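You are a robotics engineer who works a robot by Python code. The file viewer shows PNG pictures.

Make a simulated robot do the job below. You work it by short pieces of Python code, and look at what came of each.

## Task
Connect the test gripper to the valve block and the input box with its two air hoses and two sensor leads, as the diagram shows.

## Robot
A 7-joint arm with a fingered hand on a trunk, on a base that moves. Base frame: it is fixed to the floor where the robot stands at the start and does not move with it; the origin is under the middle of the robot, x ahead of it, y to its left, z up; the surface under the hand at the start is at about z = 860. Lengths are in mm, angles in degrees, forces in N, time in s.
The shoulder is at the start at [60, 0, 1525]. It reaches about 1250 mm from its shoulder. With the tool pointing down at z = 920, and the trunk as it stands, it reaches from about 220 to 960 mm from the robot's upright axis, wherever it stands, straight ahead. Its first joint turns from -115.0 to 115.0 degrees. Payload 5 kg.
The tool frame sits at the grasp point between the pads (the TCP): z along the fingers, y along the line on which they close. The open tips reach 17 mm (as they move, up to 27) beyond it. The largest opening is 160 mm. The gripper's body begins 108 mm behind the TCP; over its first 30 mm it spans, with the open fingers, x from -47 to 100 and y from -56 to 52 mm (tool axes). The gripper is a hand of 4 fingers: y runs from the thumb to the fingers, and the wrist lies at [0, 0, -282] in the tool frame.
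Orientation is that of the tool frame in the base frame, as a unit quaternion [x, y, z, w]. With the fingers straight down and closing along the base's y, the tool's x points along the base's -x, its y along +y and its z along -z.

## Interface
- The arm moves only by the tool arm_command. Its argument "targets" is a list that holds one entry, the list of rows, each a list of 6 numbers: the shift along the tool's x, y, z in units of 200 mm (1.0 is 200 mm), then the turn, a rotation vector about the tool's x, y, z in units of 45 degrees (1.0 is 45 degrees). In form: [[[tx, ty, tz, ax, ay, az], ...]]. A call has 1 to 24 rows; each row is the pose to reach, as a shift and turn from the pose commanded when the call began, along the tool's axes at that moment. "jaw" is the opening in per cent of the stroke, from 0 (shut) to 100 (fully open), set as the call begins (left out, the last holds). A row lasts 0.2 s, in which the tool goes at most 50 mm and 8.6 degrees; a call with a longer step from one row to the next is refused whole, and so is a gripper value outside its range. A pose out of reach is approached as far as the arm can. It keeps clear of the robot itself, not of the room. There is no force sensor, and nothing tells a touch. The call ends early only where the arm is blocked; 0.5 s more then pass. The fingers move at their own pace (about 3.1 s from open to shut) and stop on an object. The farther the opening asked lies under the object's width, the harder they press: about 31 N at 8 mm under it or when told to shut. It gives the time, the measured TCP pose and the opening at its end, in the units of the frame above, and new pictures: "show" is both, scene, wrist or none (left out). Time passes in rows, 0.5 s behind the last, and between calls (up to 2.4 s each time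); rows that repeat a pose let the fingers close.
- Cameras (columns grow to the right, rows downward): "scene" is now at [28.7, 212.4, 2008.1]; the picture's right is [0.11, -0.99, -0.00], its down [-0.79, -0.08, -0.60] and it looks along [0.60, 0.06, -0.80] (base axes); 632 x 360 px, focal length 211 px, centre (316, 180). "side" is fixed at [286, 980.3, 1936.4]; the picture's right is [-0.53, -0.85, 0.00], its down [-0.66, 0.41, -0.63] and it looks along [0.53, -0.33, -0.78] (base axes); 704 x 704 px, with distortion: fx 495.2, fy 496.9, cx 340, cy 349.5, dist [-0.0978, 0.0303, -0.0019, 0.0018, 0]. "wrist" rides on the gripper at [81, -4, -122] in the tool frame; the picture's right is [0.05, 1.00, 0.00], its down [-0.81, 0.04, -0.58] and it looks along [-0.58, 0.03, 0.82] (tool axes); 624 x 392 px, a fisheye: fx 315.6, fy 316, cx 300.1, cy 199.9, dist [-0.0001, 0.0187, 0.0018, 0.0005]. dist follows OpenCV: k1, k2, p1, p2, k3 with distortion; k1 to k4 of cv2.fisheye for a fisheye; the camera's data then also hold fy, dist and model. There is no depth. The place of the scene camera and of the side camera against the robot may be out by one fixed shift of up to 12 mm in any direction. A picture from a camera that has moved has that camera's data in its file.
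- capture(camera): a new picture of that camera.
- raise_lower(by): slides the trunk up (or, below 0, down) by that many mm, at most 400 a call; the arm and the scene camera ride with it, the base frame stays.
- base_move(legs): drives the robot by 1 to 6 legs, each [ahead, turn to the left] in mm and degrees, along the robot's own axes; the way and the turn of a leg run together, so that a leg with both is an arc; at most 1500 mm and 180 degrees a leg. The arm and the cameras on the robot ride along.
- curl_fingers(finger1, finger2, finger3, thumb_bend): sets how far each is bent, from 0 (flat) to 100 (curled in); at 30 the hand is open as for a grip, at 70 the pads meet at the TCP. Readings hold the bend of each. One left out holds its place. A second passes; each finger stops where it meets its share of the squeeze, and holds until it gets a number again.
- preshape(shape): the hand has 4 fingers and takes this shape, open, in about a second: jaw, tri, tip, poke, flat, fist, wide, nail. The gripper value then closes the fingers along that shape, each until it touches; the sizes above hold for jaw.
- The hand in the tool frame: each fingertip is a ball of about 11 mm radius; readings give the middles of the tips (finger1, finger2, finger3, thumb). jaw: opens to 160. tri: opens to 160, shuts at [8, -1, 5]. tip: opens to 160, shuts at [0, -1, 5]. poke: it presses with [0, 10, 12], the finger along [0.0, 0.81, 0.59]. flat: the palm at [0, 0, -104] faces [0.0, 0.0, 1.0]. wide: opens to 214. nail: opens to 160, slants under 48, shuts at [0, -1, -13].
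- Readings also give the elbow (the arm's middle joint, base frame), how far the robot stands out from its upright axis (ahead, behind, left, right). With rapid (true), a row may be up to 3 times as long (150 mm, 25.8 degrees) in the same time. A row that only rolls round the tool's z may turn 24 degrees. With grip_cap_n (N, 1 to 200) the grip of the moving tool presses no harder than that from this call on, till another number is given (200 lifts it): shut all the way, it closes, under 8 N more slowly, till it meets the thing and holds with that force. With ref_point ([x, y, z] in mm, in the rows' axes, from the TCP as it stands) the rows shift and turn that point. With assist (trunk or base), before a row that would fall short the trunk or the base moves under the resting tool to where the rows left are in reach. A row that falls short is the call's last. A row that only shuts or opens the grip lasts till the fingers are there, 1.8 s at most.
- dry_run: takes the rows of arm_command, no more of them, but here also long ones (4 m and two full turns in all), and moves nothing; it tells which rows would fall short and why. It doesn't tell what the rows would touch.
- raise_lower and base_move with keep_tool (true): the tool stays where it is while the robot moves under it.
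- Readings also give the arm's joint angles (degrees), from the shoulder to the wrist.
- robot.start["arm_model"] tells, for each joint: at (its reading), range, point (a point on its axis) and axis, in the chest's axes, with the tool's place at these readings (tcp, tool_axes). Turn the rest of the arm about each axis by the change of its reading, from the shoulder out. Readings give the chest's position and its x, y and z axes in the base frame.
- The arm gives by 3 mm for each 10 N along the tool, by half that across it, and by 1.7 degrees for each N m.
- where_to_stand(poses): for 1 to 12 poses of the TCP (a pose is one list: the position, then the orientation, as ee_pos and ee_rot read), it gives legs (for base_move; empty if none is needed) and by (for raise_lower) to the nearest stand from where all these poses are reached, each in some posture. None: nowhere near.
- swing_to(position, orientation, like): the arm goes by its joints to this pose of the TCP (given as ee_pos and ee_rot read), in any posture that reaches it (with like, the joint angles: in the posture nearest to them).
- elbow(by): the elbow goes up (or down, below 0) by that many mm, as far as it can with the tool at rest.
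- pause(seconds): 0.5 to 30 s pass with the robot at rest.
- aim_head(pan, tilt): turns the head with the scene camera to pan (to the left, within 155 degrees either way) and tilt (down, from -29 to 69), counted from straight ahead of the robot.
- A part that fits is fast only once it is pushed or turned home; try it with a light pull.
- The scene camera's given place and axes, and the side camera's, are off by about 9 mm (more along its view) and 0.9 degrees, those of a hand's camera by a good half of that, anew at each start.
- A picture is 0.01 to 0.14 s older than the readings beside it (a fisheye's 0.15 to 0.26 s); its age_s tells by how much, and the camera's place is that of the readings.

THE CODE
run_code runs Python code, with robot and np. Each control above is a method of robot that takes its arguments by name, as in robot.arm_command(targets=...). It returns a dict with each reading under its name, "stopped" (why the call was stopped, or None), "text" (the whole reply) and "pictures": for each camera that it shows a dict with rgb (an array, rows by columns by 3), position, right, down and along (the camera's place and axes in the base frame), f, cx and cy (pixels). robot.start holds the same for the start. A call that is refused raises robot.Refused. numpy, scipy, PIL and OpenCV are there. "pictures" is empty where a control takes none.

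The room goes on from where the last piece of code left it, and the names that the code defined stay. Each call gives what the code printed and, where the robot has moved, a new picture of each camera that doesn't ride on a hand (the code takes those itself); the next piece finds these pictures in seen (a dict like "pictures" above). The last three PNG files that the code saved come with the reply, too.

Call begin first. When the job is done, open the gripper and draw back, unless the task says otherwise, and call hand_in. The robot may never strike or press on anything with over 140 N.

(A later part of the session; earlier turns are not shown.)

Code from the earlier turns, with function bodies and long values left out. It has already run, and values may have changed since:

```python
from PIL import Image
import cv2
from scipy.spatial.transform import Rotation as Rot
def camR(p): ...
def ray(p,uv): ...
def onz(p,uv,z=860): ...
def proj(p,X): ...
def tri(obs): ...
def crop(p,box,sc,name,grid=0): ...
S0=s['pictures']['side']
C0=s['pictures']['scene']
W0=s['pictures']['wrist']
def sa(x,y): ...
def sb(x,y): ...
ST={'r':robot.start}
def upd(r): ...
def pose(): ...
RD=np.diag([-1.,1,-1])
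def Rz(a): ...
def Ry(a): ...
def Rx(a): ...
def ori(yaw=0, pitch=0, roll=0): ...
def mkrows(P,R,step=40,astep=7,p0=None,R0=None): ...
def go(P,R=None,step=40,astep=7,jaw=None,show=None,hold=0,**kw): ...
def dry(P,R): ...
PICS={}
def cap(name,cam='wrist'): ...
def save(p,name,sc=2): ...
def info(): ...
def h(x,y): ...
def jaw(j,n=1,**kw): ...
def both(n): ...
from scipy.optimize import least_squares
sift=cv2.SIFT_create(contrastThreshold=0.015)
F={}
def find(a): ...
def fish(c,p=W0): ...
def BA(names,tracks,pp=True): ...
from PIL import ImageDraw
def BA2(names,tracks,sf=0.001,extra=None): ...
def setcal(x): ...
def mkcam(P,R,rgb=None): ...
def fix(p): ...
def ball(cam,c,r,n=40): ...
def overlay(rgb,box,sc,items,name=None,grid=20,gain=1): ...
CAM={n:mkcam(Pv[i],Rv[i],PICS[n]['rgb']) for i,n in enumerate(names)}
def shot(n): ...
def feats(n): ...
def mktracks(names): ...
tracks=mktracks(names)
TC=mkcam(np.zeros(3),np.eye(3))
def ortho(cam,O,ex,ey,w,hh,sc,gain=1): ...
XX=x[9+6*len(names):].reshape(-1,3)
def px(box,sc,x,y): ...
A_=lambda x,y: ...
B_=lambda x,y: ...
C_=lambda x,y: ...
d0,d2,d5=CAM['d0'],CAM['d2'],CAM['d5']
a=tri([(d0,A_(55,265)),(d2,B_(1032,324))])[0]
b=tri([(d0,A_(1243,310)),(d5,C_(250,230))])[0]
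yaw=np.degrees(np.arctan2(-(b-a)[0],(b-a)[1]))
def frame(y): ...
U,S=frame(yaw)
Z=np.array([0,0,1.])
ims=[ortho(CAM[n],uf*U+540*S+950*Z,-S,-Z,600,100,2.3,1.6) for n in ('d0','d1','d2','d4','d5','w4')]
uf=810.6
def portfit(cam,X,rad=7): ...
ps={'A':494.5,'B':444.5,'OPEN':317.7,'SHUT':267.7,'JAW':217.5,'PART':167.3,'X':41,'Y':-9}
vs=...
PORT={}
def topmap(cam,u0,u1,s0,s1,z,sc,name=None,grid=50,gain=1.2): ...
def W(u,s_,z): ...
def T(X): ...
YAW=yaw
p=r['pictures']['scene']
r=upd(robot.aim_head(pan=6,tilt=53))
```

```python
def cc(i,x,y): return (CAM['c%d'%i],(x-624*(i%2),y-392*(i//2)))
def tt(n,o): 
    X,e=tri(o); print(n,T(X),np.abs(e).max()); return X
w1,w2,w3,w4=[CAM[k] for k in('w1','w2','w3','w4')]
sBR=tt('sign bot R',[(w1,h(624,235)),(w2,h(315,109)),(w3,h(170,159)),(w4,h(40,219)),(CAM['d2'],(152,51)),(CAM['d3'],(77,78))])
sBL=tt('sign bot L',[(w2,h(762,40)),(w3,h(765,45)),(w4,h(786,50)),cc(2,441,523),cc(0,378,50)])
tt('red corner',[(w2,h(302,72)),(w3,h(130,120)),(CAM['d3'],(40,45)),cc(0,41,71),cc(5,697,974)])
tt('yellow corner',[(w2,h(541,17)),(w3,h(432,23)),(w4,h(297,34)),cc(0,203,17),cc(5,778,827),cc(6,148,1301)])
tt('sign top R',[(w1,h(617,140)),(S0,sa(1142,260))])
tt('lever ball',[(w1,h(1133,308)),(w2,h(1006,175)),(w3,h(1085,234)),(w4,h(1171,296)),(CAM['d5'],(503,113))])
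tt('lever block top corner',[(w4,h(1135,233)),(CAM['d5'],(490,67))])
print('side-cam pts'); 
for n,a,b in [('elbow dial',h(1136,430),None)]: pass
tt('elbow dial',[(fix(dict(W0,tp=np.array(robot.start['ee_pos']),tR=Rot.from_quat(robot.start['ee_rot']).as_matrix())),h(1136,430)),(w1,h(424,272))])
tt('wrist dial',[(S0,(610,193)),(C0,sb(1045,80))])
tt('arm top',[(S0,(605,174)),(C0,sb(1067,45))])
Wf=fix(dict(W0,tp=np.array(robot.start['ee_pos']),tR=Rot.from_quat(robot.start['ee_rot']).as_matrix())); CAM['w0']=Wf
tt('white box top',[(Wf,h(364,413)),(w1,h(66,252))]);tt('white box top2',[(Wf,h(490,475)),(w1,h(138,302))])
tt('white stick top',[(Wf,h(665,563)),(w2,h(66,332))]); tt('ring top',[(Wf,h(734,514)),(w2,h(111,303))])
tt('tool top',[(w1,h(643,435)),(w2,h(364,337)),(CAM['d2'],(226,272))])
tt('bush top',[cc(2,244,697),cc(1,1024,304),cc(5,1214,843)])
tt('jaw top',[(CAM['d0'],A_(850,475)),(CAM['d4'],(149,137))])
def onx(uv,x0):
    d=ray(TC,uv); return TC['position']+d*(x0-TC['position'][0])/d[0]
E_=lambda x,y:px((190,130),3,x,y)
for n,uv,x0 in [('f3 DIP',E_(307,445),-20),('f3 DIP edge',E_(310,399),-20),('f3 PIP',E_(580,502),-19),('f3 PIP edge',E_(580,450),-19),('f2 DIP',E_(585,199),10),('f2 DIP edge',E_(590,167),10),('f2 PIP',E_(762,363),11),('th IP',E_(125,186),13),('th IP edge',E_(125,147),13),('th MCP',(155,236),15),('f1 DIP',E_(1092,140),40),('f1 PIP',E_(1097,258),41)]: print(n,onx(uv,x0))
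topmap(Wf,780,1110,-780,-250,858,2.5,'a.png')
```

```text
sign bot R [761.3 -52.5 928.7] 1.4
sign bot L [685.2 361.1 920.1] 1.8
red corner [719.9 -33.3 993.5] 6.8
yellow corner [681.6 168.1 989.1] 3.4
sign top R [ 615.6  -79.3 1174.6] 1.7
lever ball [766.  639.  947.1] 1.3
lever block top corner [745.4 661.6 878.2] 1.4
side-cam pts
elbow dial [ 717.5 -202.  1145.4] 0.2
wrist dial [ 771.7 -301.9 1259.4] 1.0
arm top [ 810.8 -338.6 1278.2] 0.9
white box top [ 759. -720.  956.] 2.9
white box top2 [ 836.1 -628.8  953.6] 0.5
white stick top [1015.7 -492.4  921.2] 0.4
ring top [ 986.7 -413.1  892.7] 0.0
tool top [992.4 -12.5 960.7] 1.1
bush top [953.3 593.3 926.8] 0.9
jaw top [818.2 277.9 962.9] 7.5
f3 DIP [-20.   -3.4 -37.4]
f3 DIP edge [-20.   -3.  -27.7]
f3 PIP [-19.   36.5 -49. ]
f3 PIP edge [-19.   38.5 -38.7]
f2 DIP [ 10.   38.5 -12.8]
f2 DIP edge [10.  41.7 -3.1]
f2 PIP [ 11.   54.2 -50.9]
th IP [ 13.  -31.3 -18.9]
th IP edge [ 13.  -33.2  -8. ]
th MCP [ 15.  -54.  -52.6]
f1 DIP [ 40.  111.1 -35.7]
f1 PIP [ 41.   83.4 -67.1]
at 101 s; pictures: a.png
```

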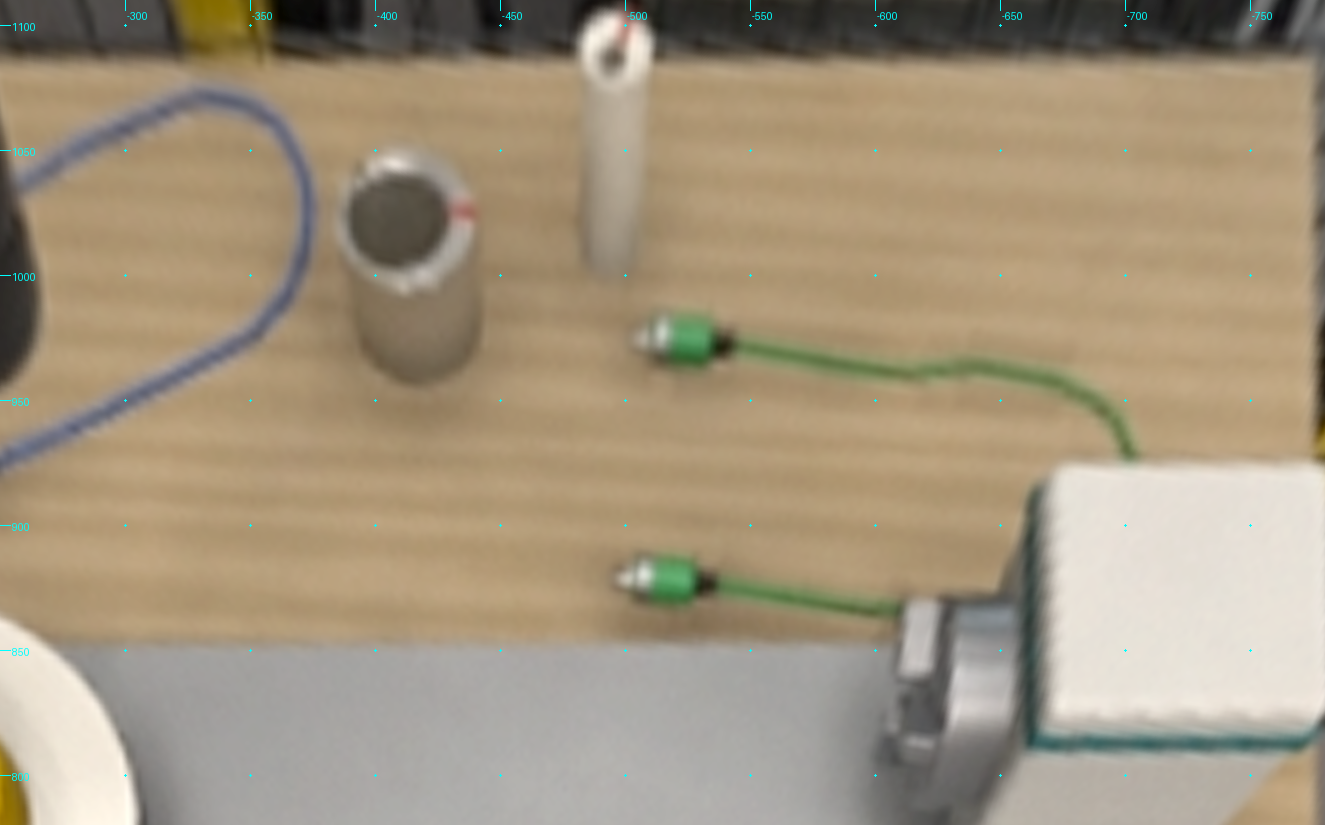

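```python
FK={0:[(83.4,-67),(111,-36),(126,-16)],30:[(70,-54),(82,-17),(90,6)],45:[(64,-52),(64,-12),(60,12)],60:[(57,-51),(46,-12),(29,9)],66:[(54,-51),(38.5,-13),(17.5,5.7)],86:[(44,-49),(9,-24),(-22,-19)],100:[(36.5,-49),(-3.4,-37.4),(-25,-53)]}
def fk(b):
    ks=sorted(FK); A=np.array([FK[k] for k in ks],float)
    return np.array([[np.interp(b,ks,A[:,i,j]) for j in range(2)] for i in range(3)])
def seg(a,b,r0,r1,lab,n=6):
    return [(np.array(a,float)+(np.array(b,float)-a)*t,r0+(r1-r0)*t,lab) for t in np.linspace(0,1,n)]
def hand(b1=0,b3=0,op=0):
    L=[]
    for x0,b,lab in ((30,b1,'f1'),(0,66-op/4,'f2'),(-30,b3,'f3')):
        q=[(38,-108)]+list(fk(b)); rr=[14,12,11,10.5]
        for i in range(3): L+=seg([x0,*q[i]],[x0,*q[i+1]],rr[i],rr[i+1],lab)
    q=[(-40,-110),(-54-op/5,-52.6),(-33-op/2.5,-19),(-21-op/2,4.3)]; rr=[16,15,13,12]
    for i in range(3): L+=seg([0,*q[i]],[0,*q[i+1]],rr[i],rr[i+1],'th')
    for x0 in (-28,0,28):
        for y0 in (-34,0,30): L+=seg([x0,y0,-125],[x0,y0,-150],22,22,'palm',2)
    L+=seg([45,-4,-140],[82,-4,-127],14,14,'cam',3)+[(np.array([83,-4,-126.]),21,'cam')]
    L+=seg([0,0,-170],[0,0,-230],48,48,'wrist',3)+[(np.array([0,0,-282.]),72,'wrist')]
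    return np.array([l[0] for l in L]),np.array([l[1] for l in L]),[l[2] for l in L]
def dbox(P,lo,hi):
    c=(np.array(lo)+hi)/2; q=np.abs(P-c)-(np.array(hi)-lo)/2
    return np.linalg.norm(np.maximum(q,0),axis=1)+np.minimum(q.max(1),0)
def dcap(P,a,b,r):
    a=np.array(a,float);b=np.array(b,float); t=np.clip((P-a)@(b-a)/((b-a)@(b-a)),0,1)
    return np.linalg.norm(P-a-t[:,None]*(b-a),axis=1)-r
def dquad(P,o,a,b):
    o=np.array(o,float);e1=np.array(a)-o;l1=np.linalg.norm(e1);e1=e1/l1;e2=np.array(b)-o;e2=e2-e1*(e2@e1);l2=np.linalg.norm(e2);e2/=l2
    Q=(P-o)@np.array([e1,e2,np.cross(e1,e2)]).T
    return dbox(Q,[0,0,-2],[l1,l2,2])
PLUGGED=set()
def env(P):
    D={'table':P[:,2]-850,'fence':1115-P[:,0],
    'valve':dbox(P,[810.6,413,850],[872,521,930]),'sol':np.minimum(dbox(P,[820,428,930],[862,457,952]),dbox(P,[820,478,930],[862,507,952])),
    'grip':dbox(P,[810.6,138,850],[872,346.5,930]),'rail':dbox(P,[825,172,930],[857,312,940]),'jaws':np.minimum(dbox(P,[824,186,930],[860,210,968]),dbox(P,[824,275,930],[860,299,968])),
    'inbox':dbox(P,[810.6,-37,850],[872,71,930]),
    'sign':dquad(P,(761.3,-52.5,925),(685.2,361.1,925),(615.6,-79.3,1174.6)),
    'sign2':dquad(P,(525,497,900),(525,925,900),(678,497,1150)),'rib2':dquad(P,(705,583,850),(560,583,850),(705,583,1080)),
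    'lever':np.minimum(dbox(P,[742,620,850],[788,664,880]),dcap(P,(765,641,880),(766,639,950),9)),
    'tarm':np.min([dcap(P,(770,-250,850),(770,-250,940),55),dcap(P,(765,-248,950),(735,-215,1145),48),dcap(P,(735,-215,1145),(790,-315,1259),42),dcap(P,(790,-315,1259),(815,-345,1280),20),dbox(P,[680,-340,850],[860,-160,878]),dbox(P,[530,-745,850],[855,-138,857])],0),
    'wbox':dbox(P,[755,-725,850],[842,-590,958]),'stick':dcap(P,(1012,-494,850),(1015,-492,915),13),'ring':dcap(P,(987,-415,850),(987,-415,875),28),
    'tool':dcap(P,(1000,-10,850),(995,-12,940),35),'cup':np.minimum(dcap(P,(964,258,850),(964,258,890),36),dbox(P,[903,200,850],[1025,322,860])),'bush':dcap(P,(965,617,850),(962,610,905),20)}
    for k in PLUGGED:
        s_=T(PORT[k])[1]; D['plug'+k]=np.minimum(dcap(P,(803,s_,892.7),(791,s_,892.7),8.5),dcap(P,(791,s_,892.7),(750,s_,887),3.5))
    return D
def clear(P,R,b1=0,b3=0,op=0,n=3,skip=()):
    H,r,lab=hand(b1,b3,op); Q=T(P+H@R.T); out=[]
    for k,d in env(Q).items():
        if k in skip: continue
        d=d-r
        if k=='table': d=np.where(np.isin(lab,['f2','th']),d+20,d)
        i=d.argmin(); out.append((round(float(d[i]),1),k,lab[i]))
    return sorted(out)[:n]
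def insR(flip,pitch,roll):
    # roll>0 lifts the finger side; pitch>0 leans the hand away from the face
    if not flip: return Rz(YAW)@Rx(roll)@Ry(-pitch)@RD
    return Rz(YAW+180)@Rx(roll)@Ry(pitch)@RD
GP=np.array([0,-1,8.5])
def insclear(k,flip,pitch,roll,b1,b3,dd=(17,24,32)):
    R=insR(flip,pitch,roll); o=[]
    for d in dd: o+=[c for c in clear(PORT[k]-d*U-R@GP,R,b1,b3,n=6) if not(c[2] in('th','f2') and c[1] in('grip','valve','inbox'))]
    return sorted(o)[0]
nb={'A':['B'],'B':[],'OPEN':[],'SHUT':['OPEN','JAW'],'JAW':['PART'],'PART':['X'],'X':[],'Y':['X']}
for k in PORT:
    PLUGGED=set(nb[k])
    for flip in (0,1):
        res=[]
        for pitch in (0,5,10,15,20):
            for roll in (-20,-10,0,10,15,20,25,30,35):
                for b1,b3 in ((0,0),(0,100),(45,0),(45,100)):
                    res.append((insclear(k,flip,pitch,roll,b1,b3),pitch,roll,b1,b3))
        res.sort(key=lambda r:(-min(r[0][0],8),abs(r[2])+r[1]))
        print(k,flip,res[:3])
PLUGGED=set()
```

```text
A 0 [((11.4, 'plugB', 'th'), 0, -10, 45, 0), ((8.0, 'table', 'f1'), 0, -20, 45, 0), ((7.7, 'plugB', 'th'), 0, 0, 45, 0)]
A 1 [((9.8, 'plugB', 'f2'), 0, 10, 0, 0), ((9.8, 'plugB', 'f2'), 0, 10, 0, 100), ((12.4, 'plugB', 'f2'), 0, 15, 0, 0)]
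B 0 [((13.7, 'sol', 'f3'), 0, 0, 0, 0), ((13.7, 'sol', 'f3'), 0, 0, 45, 0), ((15.4, 'sol', 'f3'), 5, 0, 0, 0)]
B 1 [((11.5, 'sol', 'th'), 0, 0, 45, 0), ((11.5, 'sol', 'th'), 0, 0, 45, 100), ((16.2, 'sol', 'th'), 5, 0, 45, 0)]
OPEN 0 [((7.1, 'sol', 'f3'), 0, 25, 0, 0), ((7.1, 'sol', 'f3'), 0, 25, 45, 0), ((4.8, 'jaws', 'palm'), 0, 30, 0, 0)]
OPEN 1 [((9.9, 'sol', 'palm'), 0, 35, 0, 0), ((9.9, 'sol', 'palm'), 0, 35, 0, 100), ((5.7, 'jaws', 'f1'), 5, 30, 0, 0)]
SHUT 0 [((3.7, 'plugOPEN', 'f2'), 0, 0, 0, 0), ((3.6, 'plugOPEN', 'f2'), 5, 0, 0, 0), ((2.9, 'plugJAW', 'th'), 0, 10, 0, 0)]
SHUT 1 [((2.7, 'plugOPEN', 'th'), 15, 10, 0, 0), ((2.7, 'plugOPEN', 'th'), 15, 10, 0, 100), ((2.7, 'plugOPEN', 'th'), 20, 10, 0, 0)]
JAW 0 [((-3.2, 'jaws', 'f3'), 5, 10, 0, 0), ((-3.2, 'jaws', 'f3'), 5, 10, 45, 0), ((-3.2, 'plugPART', 'th'), 0, 20, 0, 0)]
JAW 1 [((9.8, 'plugPART', 'f2'), 0, 10, 0, 100), ((12.5, 'plugPART', 'f2'), 0, 15, 0, 0), ((12.5, 'plugPART', 'f2'), 0, 15, 0, 100)]
PART 0 [((-6.5, 'jaws', 'f3'), 5, 0, 0, 100), ((-6.5, 'jaws', 'f3'), 5, 0, 45, 100), ((-6.5, 'jaws', 'f3'), 5, -10, 0, 100)]
PART 1 [((16.1, 'jaws', 'th'), 0, 0, 45, 100), ((10.9, 'sign', 'f3'), 5, 0, 45, 100), ((11.3, 'sign', 'f3'), 0, -10, 45, 100)]
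X 0 [((-8.5, 'sign', 'cam'), 0, -20, 0, 100), ((-8.5, 'sign', 'cam'), 0, -20, 45, 100), ((-9.3, 'sign', 'cam'), 0, -10, 0, 100)]
X 1 [((8.4, 'sign', 'f3'), 0, 35, 0, 0), ((5.4, 'sign', 'f3'), 5, 35, 0, 0), ((3.1, 'sign', 'f3'), 0, 30, 0, 0)]
Y 0 [((-12.7, 'sign', 'cam'), 10, 0, 0, 0), ((-12.7, 'sign', 'cam'), 10, 0, 0, 100), ((-12.7, 'sign', 'cam'), 10, 0, 45, 0)]
Y 1 [((6.4, 'sign', 'f2'), 0, -10, 0, 0), ((6.4, 'sign', 'f2'), 0, -10, 45, 0), ((4.6, 'sign', 'f2'), 0, 0, 0, 0)]
at 101 s; pictures: none, as the robot has not moved
```

```python
_go=go
def go(P,R=None,chk=True,**kw):
    if R is None: R=pose()[1]
    if chk:
        rows=mkrows(P,R,60,12)
        if len(rows)>24: rows=mkrows(P,R,200,30)
        t=robot.dry_run(targets=[[[float(x) for x in q] for q in rows]])['text']
        if not t.startswith('every'): raise RuntimeError(t)
    return _go(P,R,**kw)
go([470,180,1400],ori(YAW))
r=upd(robot.base_move(legs=[[0,-7.4],[234,0]])); info(); print(r['text'])
```

```text
pos [722.8, 88.4, 1398.2] rot [-0.044, 0.999, 0.0, -0.001] w 72.4 J [-19.8, 9.5, 4.2, 131.2, -1.2, 39.4, -77.5] elbow [410.1, -8.7, 2007.3] base [232.1, -33.3, -7.5] chest [233.0, -29.9, 1524.0]
time: 106.0
ee_pos: [722.8, 88.4, 1398.2]
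ee_rot: [-0.044, 0.999, 0.0, -0.001]
width: 72.4
shape: tip
bend: [1.0, 52.0, 1.0, 52.0]
fingertips: [[29.9, 124.4, -15.1], [0.1, 45.9, 6.1], [-29.8, 124.4, -14.4], [0.1, -48.9, 4.3]]
joint angles: [-19.8, 9.5, 4.2, 131.2, -1.2, 39.4, -77.5]
elbow: [410.1, -8.7, 2007.3]
trunk travel left (down, up): [-880.0, 110.0]
robot x, y, heading: [232.1, -33.3, -7.5]
stands out: [541.0, 310.0, 350.0, 350.0]
chest position: [233.0, -29.9, 1524.0]
chest axes: [[0.9917, -0.1289, -0.0008], [0.1289, 0.9917, -0.0001], [0.0008, 0.0, 1.0]]
head pan, tilt: [6.0, 53.0]
at 106 s; pictures: scene, side
```

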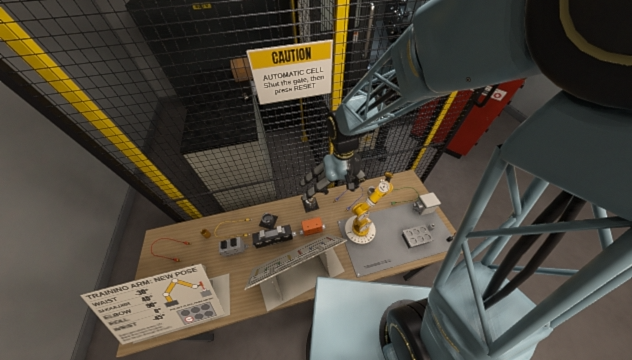

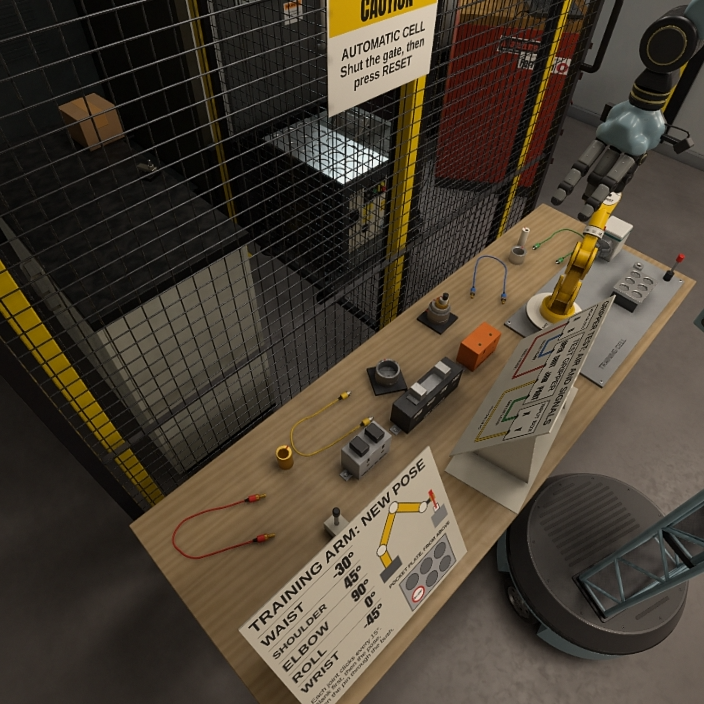

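```python
MAPX=[];MAPD=[]
for i,(X0_,o) in enumerate(tracks):
    ds=np.array([CAM[a]['position']-XX[i] for a,_ in o]); ds/=np.linalg.norm(ds,axis=1)[:,None]
    if (ds@ds.T).min()>np.cos(np.radians(9)): continue
    for a,u in o:
        j=np.argmin(np.linalg.norm(F[a][0]-u,axis=1)); MAPX.append(XX[i]); MAPD.append(F[a][1][j])
MAPX=np.array(MAPX);MAPD=np.array(MAPD); print(MAPX.shape)
def loc(cam,win=10,sp=1.5,sr=0.2,verbose=True):
    g=cv2.cvtColor(cam['rgb'],cv2.COLOR_RGB2GRAY); g2=cv2.resize(g,None,fx=2,fy=2,interpolation=cv2.INTER_CUBIC)
    k,d=sift.detectAndCompute(g2,None); uv=np.array([q.pt for q in k])/2-0.375
    pr=proj(cam,MAPX); best={}
    for i in range(len(uv)):
        c=np.where(np.abs(pr-uv[i]).max(1)<win)[0]
        if len(c):
            dd=np.linalg.norm(MAPD[c]-d[i],axis=1); j=c[dd.argmin()]
            key=tuple(MAPX[j])
            if dd.min()<230 and (key not in best or best[key][0]>dd.min()): best[key]=(dd.min(),uv[i])
    X=np.array(list(best)); u=np.array([b[1] for b in best.values()])
    if len(X)<8: print('loc: few',len(X)); return cam
    mk=lambda x:mkcam(cam['P']+x[:3],Rot.from_rotvec(x[3:],degrees=True).as_matrix()@cam['R'],cam['rgb'])
    f=lambda x:np.r_[(proj(mk(x),X)-u).ravel()/.5,x[:3]/sp,x[3:]/sr]
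    r=least_squares(f,np.zeros(6),loss='soft_l1'); r=least_squares(f,r.x,loss='cauchy',f_scale=1.5)
    e=np.linalg.norm(proj(mk(r.x),X)-u,axis=1)
    if verbose: print('loc: n',len(X),'inl',(e<1).sum(),'dP(usz)',T(r.x[:3]),'dR',np.round(T(r.x[3:]),2).tolist())
    return mk(r.x)
def tpos(): 
    p,R=pose(); return T(p)
go(W(760,150,1300),ori(YAW)); go(W(800,250,1120),ori(YAW),hold=2); c=shot('e0'); loc(c,15,5,1)
go(W(790,260,1020),ori(YAW,5),hold=2); c=shot('e1'); loc(c,15,5,1); info()
it=[(proj(c,PORT[k]),(0,255,0)) for k in PORT]
overlay(c['rgb'],(30,60,560,220),2.5,it,'a.png',gain=1.5)
go(W(850,200,1150),ori(YAW)); go(W(930,-40,1130),ori(YAW,-10),hold=2); c=shot('e2'); loc(c,15,5,1); info(); save(c,'b.png')
topmap(c,850,1110,-420,-100,858,3.5,'c.png',20)
```

```text
(2398, 3)
loc: n 229 inl 163 dP(usz) [ 0.9  1.9 -3.2] dR [-0.33, 0.21, -0.02]
loc: n 110 inl 67 dP(usz) [ 0.   0.5 -0.7] dR [-0.14, -0.01, -0.0]
pos [713.7, 427.4, 1018.7] rot [-0.109, 0.993, 0.006, 0.043] w 72.4 J [-57.1, 60.2, -0.9, 105.6, -12.1, 10.3, -41.4] elbow [585.6, 307.7, 1737.5] base [231.6, -33.3, -7.5] chest [229.8, -29.8, 1525.1]
loc: n 27 inl 6 dP(usz) [ 2.9 -1.3  0.3] dR [0.07, 0.87, -0.15]
pos [914.9, 163.2, 1129.0] rot [-0.108, 0.99, -0.01, -0.089] w 72.4 J [-16.9, 55.3, 11.1, 94.2, -12.4, 42.0, -75.7] elbow [718.9, 43.8, 1774.0] base [231.7, -33.3, -7.5] chest [230.6, -29.9, 1526.2]
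at 116 s; pictures: scene, side, a.png, b.png, c.png
```

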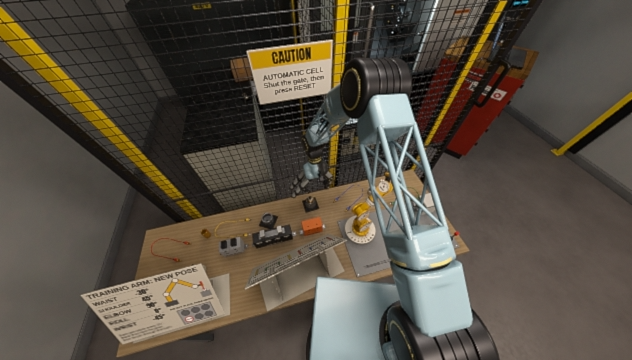

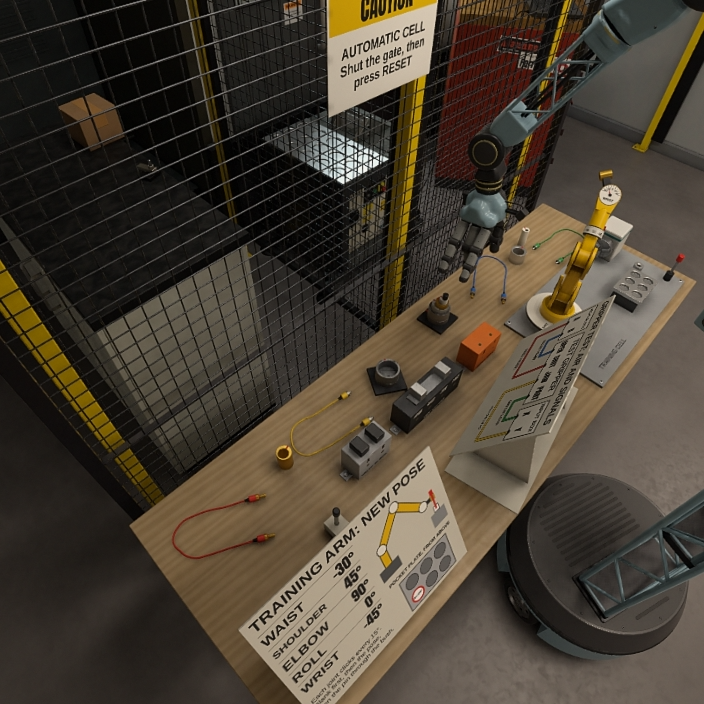

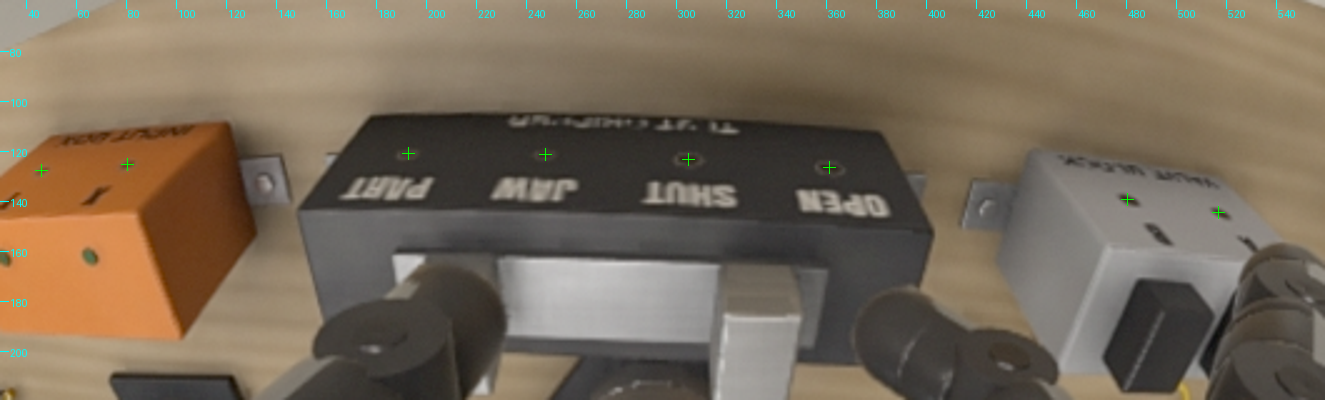

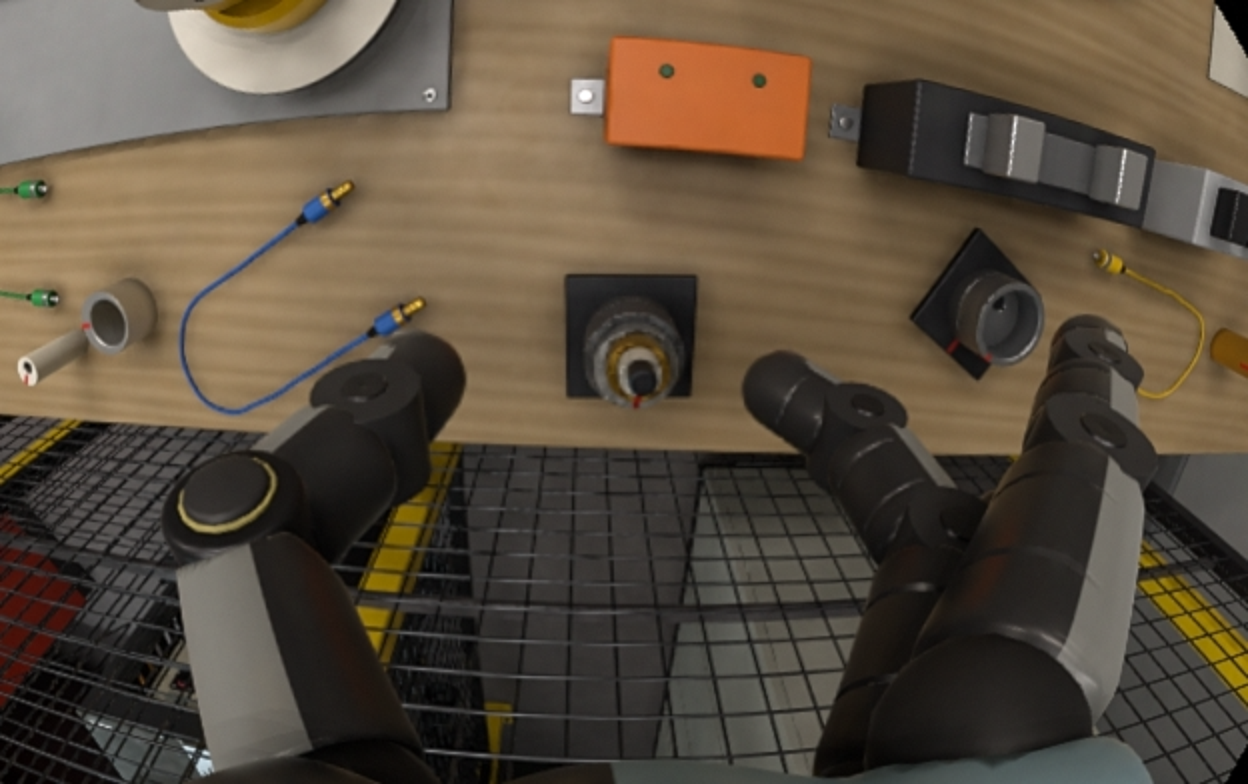

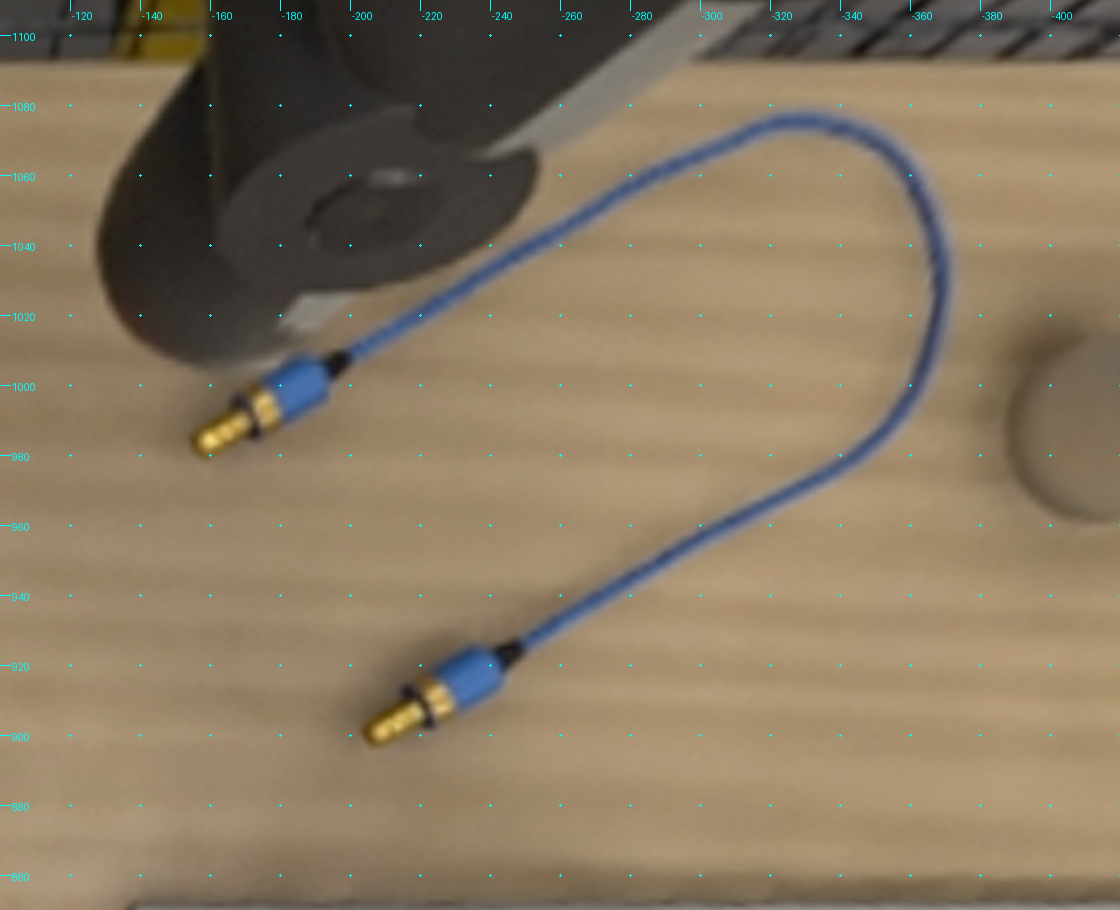

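```python
tt('caution BL',[(S0,(331,116)),(C0,(301,73))]); tt('caution BR',[(S0,(427,74)),(C0,(362,69))])
def curyaw():
    R=pose()[1]; d=-R[:,0]; return np.degrees(np.arctan2(d@S,d@U))
def spin(by,P=None,astep=7):
    n=int(np.ceil(abs(by)/90)); p0,R0=pose()
    if P is None: P=p0
    for i in range(1,n+1): go(p0+(P-p0)*i/n,Rz(by*i/n)@R0,astep=astep)
def V(a): return ori(YAW+a)
go(W(930,-60,1100),V(0)); jaw(20,1)
spin(-240.7); info(); print(curyaw())
Pg=W(997.5,-182,857); R=V(119.3); GH=np.array([0,-1,10.])
print(clear(Pg-R@GH,R,op=16,n=5))
go(Pg-R@GH+150*Z,R); info()
go(Pg-R@GH+60*Z,R,hold=2); c=shot('g0'); info(); save(c,'a.png')
topmap(c,950,1040,-230,-140,857,10,'b.png',10)
```

```text
caution BL [1287.1  148.4 1412.6] 0.3
caution BR [1301.4 -211.1 1405.4] 1.6
pos [921.1, 144.4, 1099.5] rot [0.912, -0.411, -0.001, 0.002] w 32.0 J [-53.7, 63.8, -41.2, 101.7, 62.9, 41.4, 107.8] elbow [629.2, 276.9, 1716.2] base [231.6, -33.3, -7.5] chest [229.7, -29.9, 1521.6]
118.89451379777847
[(2.6, 'tarm', 'f3'), (18.6, 'table', 'f2'), (46.4, 'fence', 'wrist'), (83.6, 'tool', 'palm'), (129.8, 'ring', 'f1')]
pos [1013.3, 37.9, 1016.9] rot [0.912, -0.409, 0.0, 0.002] w 32.0 J [-39.3, 75.3, -39.6, 85.9, 63.0, 43.5, 103.2] elbow [719.7, 200.8, 1620.9] base [231.6, -33.3, -7.5] chest [229.3, -29.0, 1525.2]
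pos [1011.7, 40.7, 927.7] rot [0.914, -0.405, 0.001, 0.002] w 31.9 J [-37.0, 82.7, -36.0, 79.9, 65.1, 39.7, 103.1] elbow [738.2, 188.5, 1552.5] base [231.6, -33.3, -7.5] chest [231.2, -29.4, 1521.7]
at 130 s; pictures: scene, side, a.png, b.png
```

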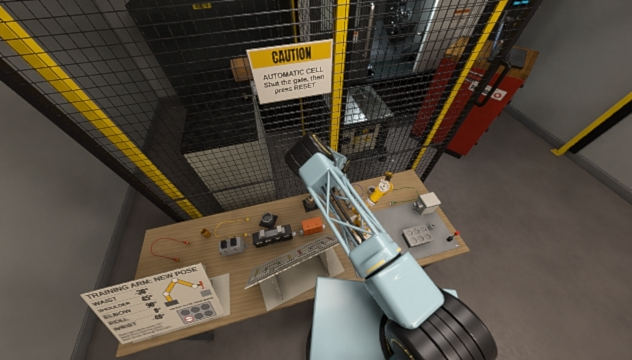

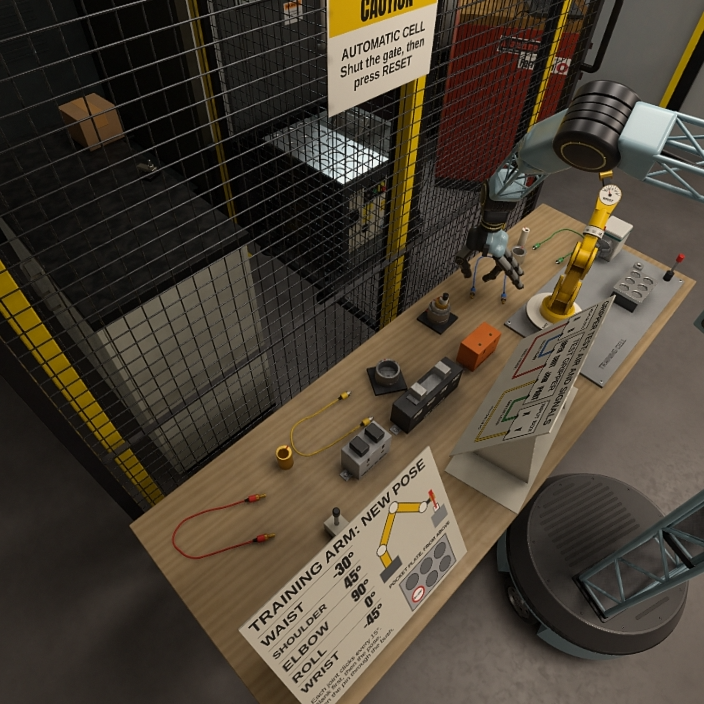

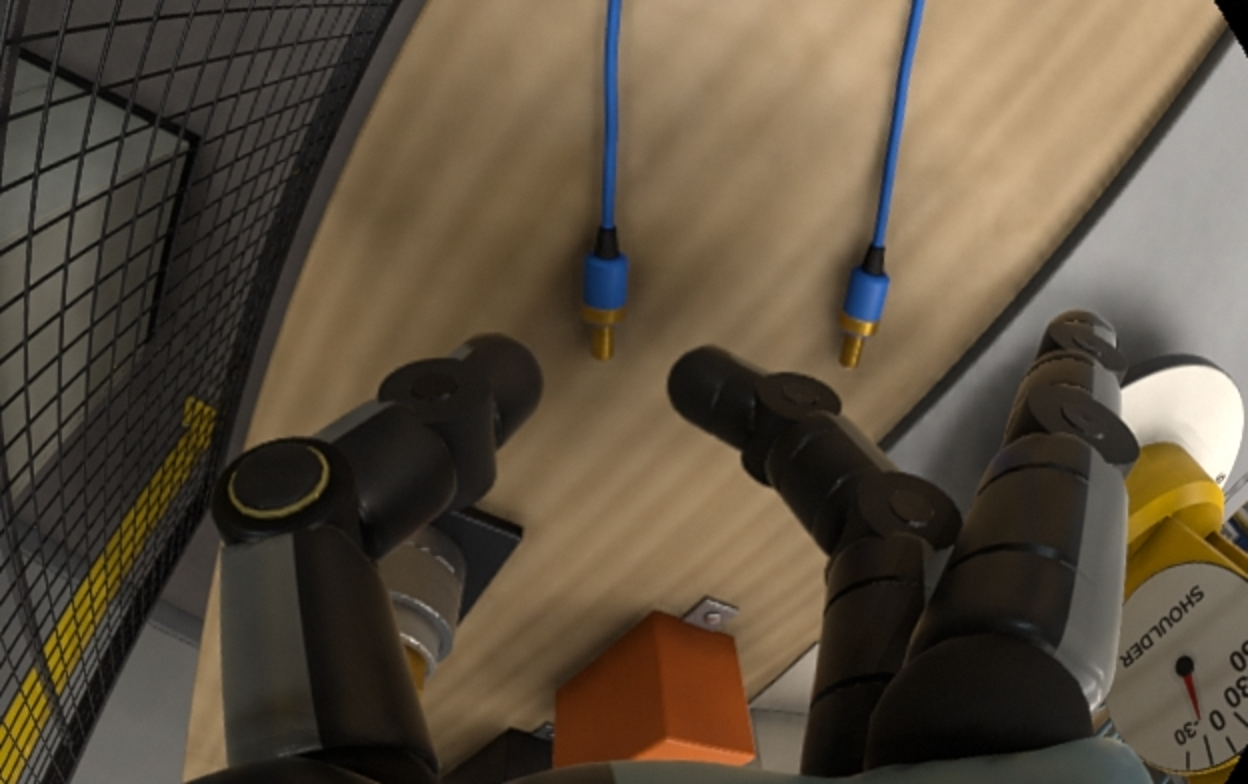

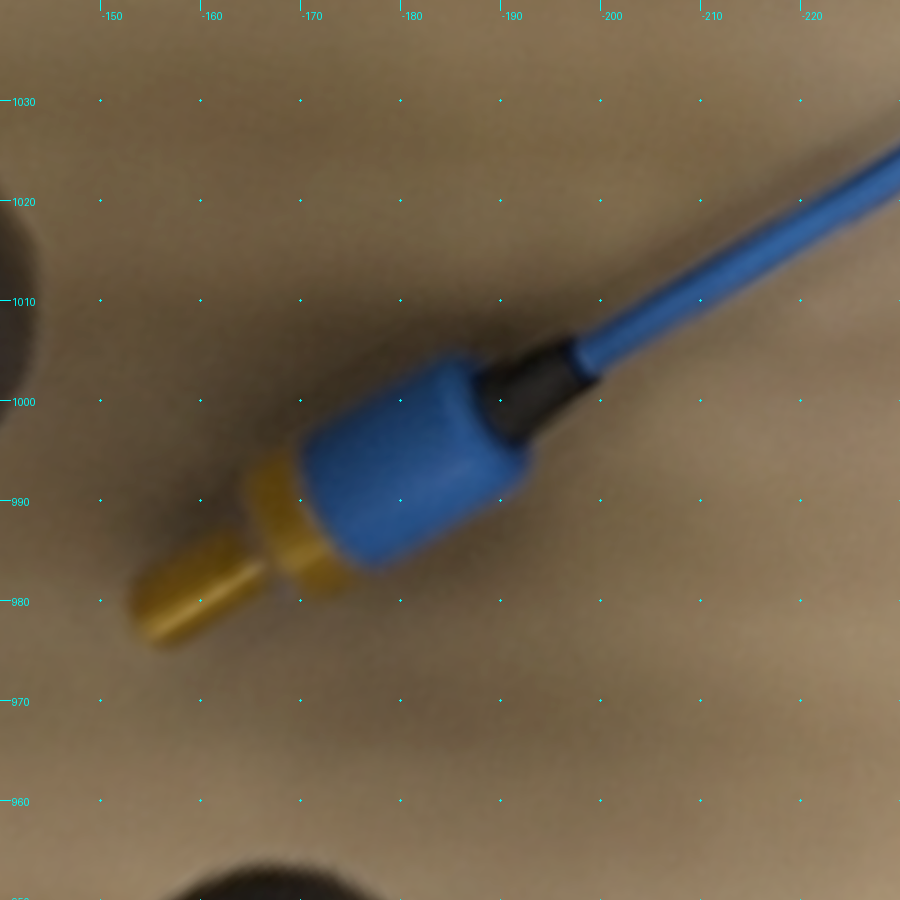

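```python
# plug profiles: (distance behind the collar front, radius, part)
PROF={'hose':[(-16,0,3.7,'nose'),(0,5.5,7.6,'collar'),(5.5,23.5,7,'body'),(23.5,32,3.8,'boot')],
      'sens':[(-9,0,2.6,'nose'),(0,6.5,8.4,'collar'),(6.5,24,8,'body'),(24,33,4,'boot')]}
def circ(c,d,r,n=24):
    a=np.cross(d,[0.13,0.21,0.97]);a/=np.linalg.norm(a);b=np.cross(d,a);t=np.linspace(0,2*np.pi,n)
    return c+r*(np.outer(np.cos(t),a)+np.outer(np.sin(t),b))
def outline(cam,C,d,kind,col=(0,255,0)):
    it=[]
    for a,b,r,_ in PROF[kind]:
        uv=proj(cam,np.vstack([circ(C-a*d,d,r),circ(C-b*d,d,r if _!='boot' else r*.7)])).astype(np.float32)
        hh=cv2.convexHull(uv).reshape(-1,2); it.append((np.vstack([hh,hh[:1]]),col))
    return it
def dirv(a,el=0): return np.cos(np.radians(el))*(np.cos(np.radians(a))*U+np.sin(np.radians(a))*S)+np.sin(np.radians(el))*Z
def zoom(cam,X,it=(),half=45,sc=7,gain=1.4):
    u=proj(cam,X); box=(int(u[0]-half),int(u[1]-half),int(u[0]+half),int(u[1]+half))
    return np.array(overlay(cam['rgb'],box,sc,it,None,10,gain))
def colmask(rgb,col):
    f=rgb.astype(float)+1; r,g,b=f[...,0],f[...,1],f[...,2]
    if col=='blue': return (b-r)/(b+r+10)
    if col=='green': return (g-r)/(g+r+10)
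    if col=='red': return (r-g)/(r+g+10)-0.25
    if col=='yellow': return (g-b)/(g+b+10)-0.35
def bodycen(cam,X,col,half=30):
    u=proj(cam,X); x0,y0=int(u[0]-half),int(u[1]-half); sub=cam['rgb'][max(y0,0):y0+2*half,max(x0,0):x0+2*half]
    m=cv2.resize(colmask(sub,col),None,fx=4,fy=4,interpolation=cv2.INTER_CUBIC)>0.03
    m=cv2.morphologyEx(m.astype(np.uint8),cv2.MORPH_OPEN,np.ones((9,9)))
    n,l,st,ce=cv2.connectedComponentsWithStats(m); i=1+np.argmin(np.linalg.norm(ce[1:]-4*half,axis=1)-np.sqrt(st[1:,4]))
    return (ce[i]+.5)/4-.5+[max(x0,0),max(y0,0)]
Pg=W(994,-181,857); o=[(CAM['g0'],bodycen(CAM['g0'],Pg,'blue'))]
for i,dy in enumerate((-45,40)):
    go(Pg-R@GH+65*Z+R@[0,dy,0]+R@[15,0,0],R,hold=2); c=shot('g%d'%(i+1)); o.append((c,bodycen(c,Pg,'blue')))
X,e=tri(o); print(T(X),e)
d=dirv(119.3)
Image.fromarray(np.hstack([zoom(c,X,outline(c,X+14.5*d,d,'hose'),sc=5) for c,_ in o])).save('a.png')
```

```text
[ 995.1 -182.   858.4] [array([-1. , -0.6]), array([0.4, 0.4]), array([0.5, 0.1])]
at 133 s; pictures: scene, side, a.png
```

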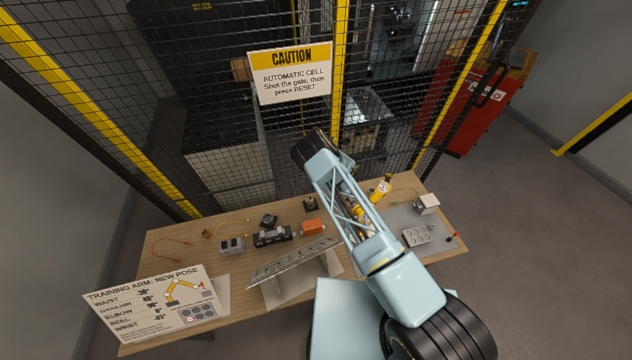

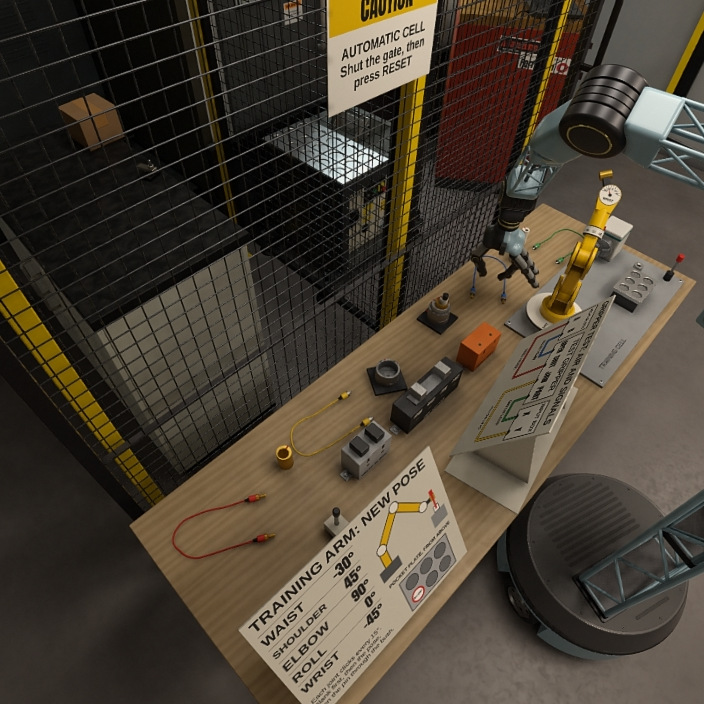

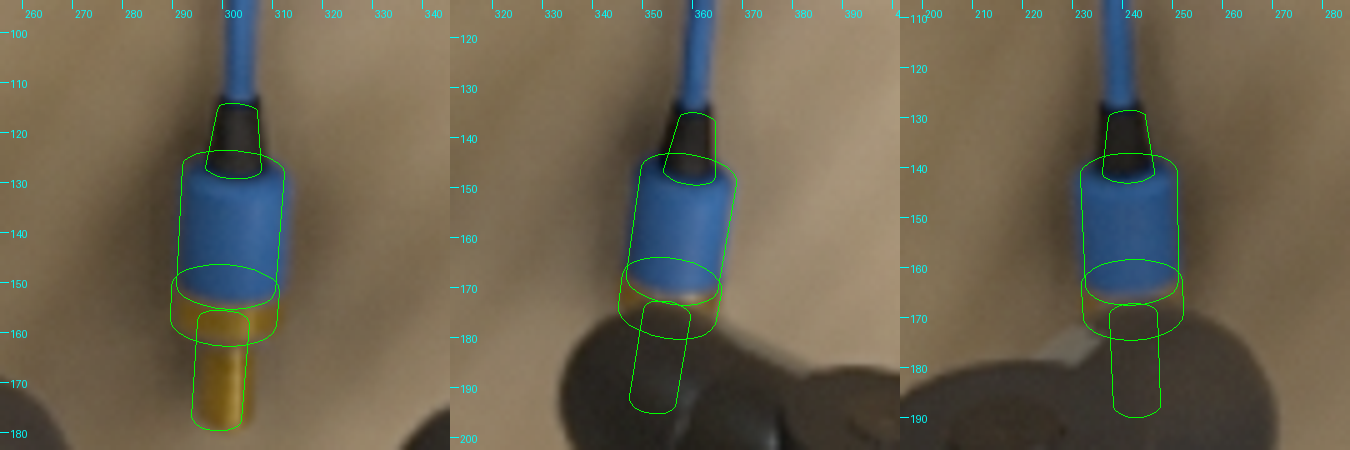

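```python
PROF['hose']=[(-16,0,3.9,'nose'),(0,5.5,7.9,'collar'),(5.5,23,7.4,'body'),(23,32,4.2,'boot')]
d=dirv(120.3); R=V(120.3); C=X+14.5*d; C[2]=858; Pg=C-16*d
go(Pg-R@GH+35*Z,R); go(Pg-R@GH+2*Z,R,step=10,hold=2); c=shot('g3'); info(); print(tpos(),T(Pg-R@GH),ST['r']['fingertips'])
Image.fromarray(zoom(c,C-8*d,outline(c,C,d,'hose'),half=70,sc=7)).save('a.png')
```

```text
pos [1011.9, 37.8, 869.8] rot [0.916, -0.401, -0.001, 0.001] w 31.9 J [-35.1, 89.1, -34.8, 73.7, 66.5, 38.5, 103.4] elbow [745.0, 174.2, 1501.7] base [231.6, -33.3, -7.5] chest [230.0, -29.6, 1529.8]
[ 995.8 -183.6  869.8] [ 995.  -183.8  868. ] [[30.0, 123.0, -13.2], [0.6, 26.0, 7.2], [-29.8, 124.4, -14.4], [-0.3, -28.1, 3.7]]
at 135 s; pictures: scene, side, a.png
```

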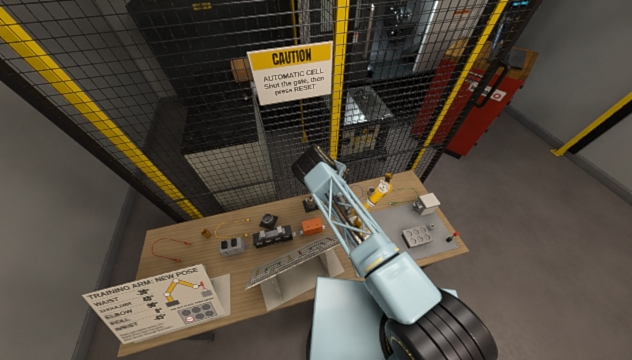

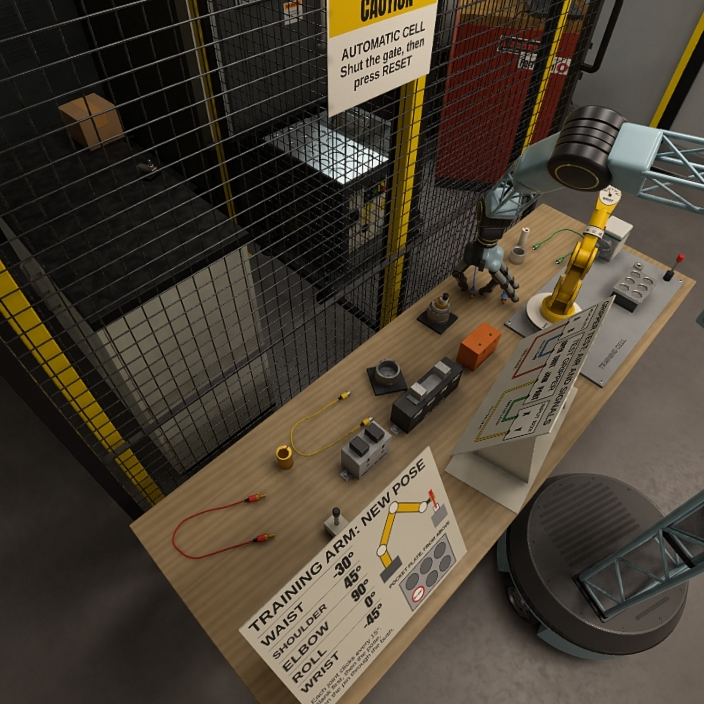

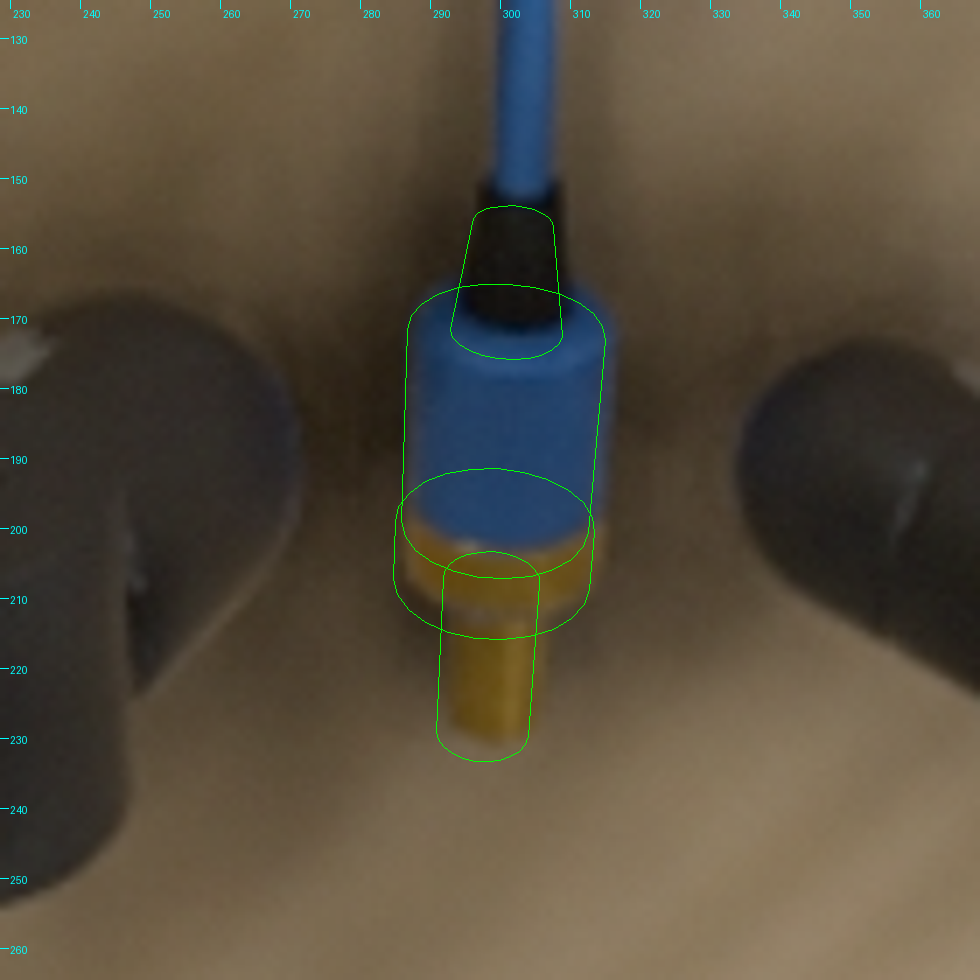

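```python
def rel(dP,dR=None,n=1,hold=1,**kw):
    p,R0=pose(); d=R0.T@np.array(dP,float); rv=np.zeros(3) if dR is None else R0.T@np.array(dR,float)
    rows=[[float(x) for x in np.r_[d*i/n/200,rv*i/n/45]] for i in range(1,n+1)]; rows+=[rows[-1]]*hold
    return upd(robot.arm_command(targets=[rows],**kw))
print(bodycen(c,C-14*d,'blue'))
for i in range(5):
    rel(-1*Z); c=shot('g4'); print(T(c['P']),np.round(bodycen(c,C-14*d,'blue'),2).tolist(),ST['r']['fingertips'][1],ST['r']['fingertips'][3])
Image.fromarray(zoom(c,C-8*d,outline(c,C,d,'hose'),half=70,sc=7)).save('a.png')
```

```text
[301.4 184.1]
[ 996.  -183.5  869.5] [301.28, 185.42] [0.6, 26.0, 7.2] [-0.3, -28.1, 3.7]
[ 997.2 -183.4  868.5] [301.79, 185.91] [-0.7, 25.8, 6.0] [-0.3, -28.1, 3.7]
[ 997.4 -183.4  868.2] [302.1, 186.71] [-0.7, 25.8, 6.0] [-0.3, -28.1, 3.7]
[ 997.6 -183.3  868.1] [302.21, 186.89] [-0.7, 25.8, 6.0] [-0.3, -28.1, 3.7]
[ 998.  -182.9  867.7] [302.16, 187.15] [0.3, 27.1, 5.9] [-0.3, -28.1, 3.7]
at 138 s; pictures: scene, side, a.png
```

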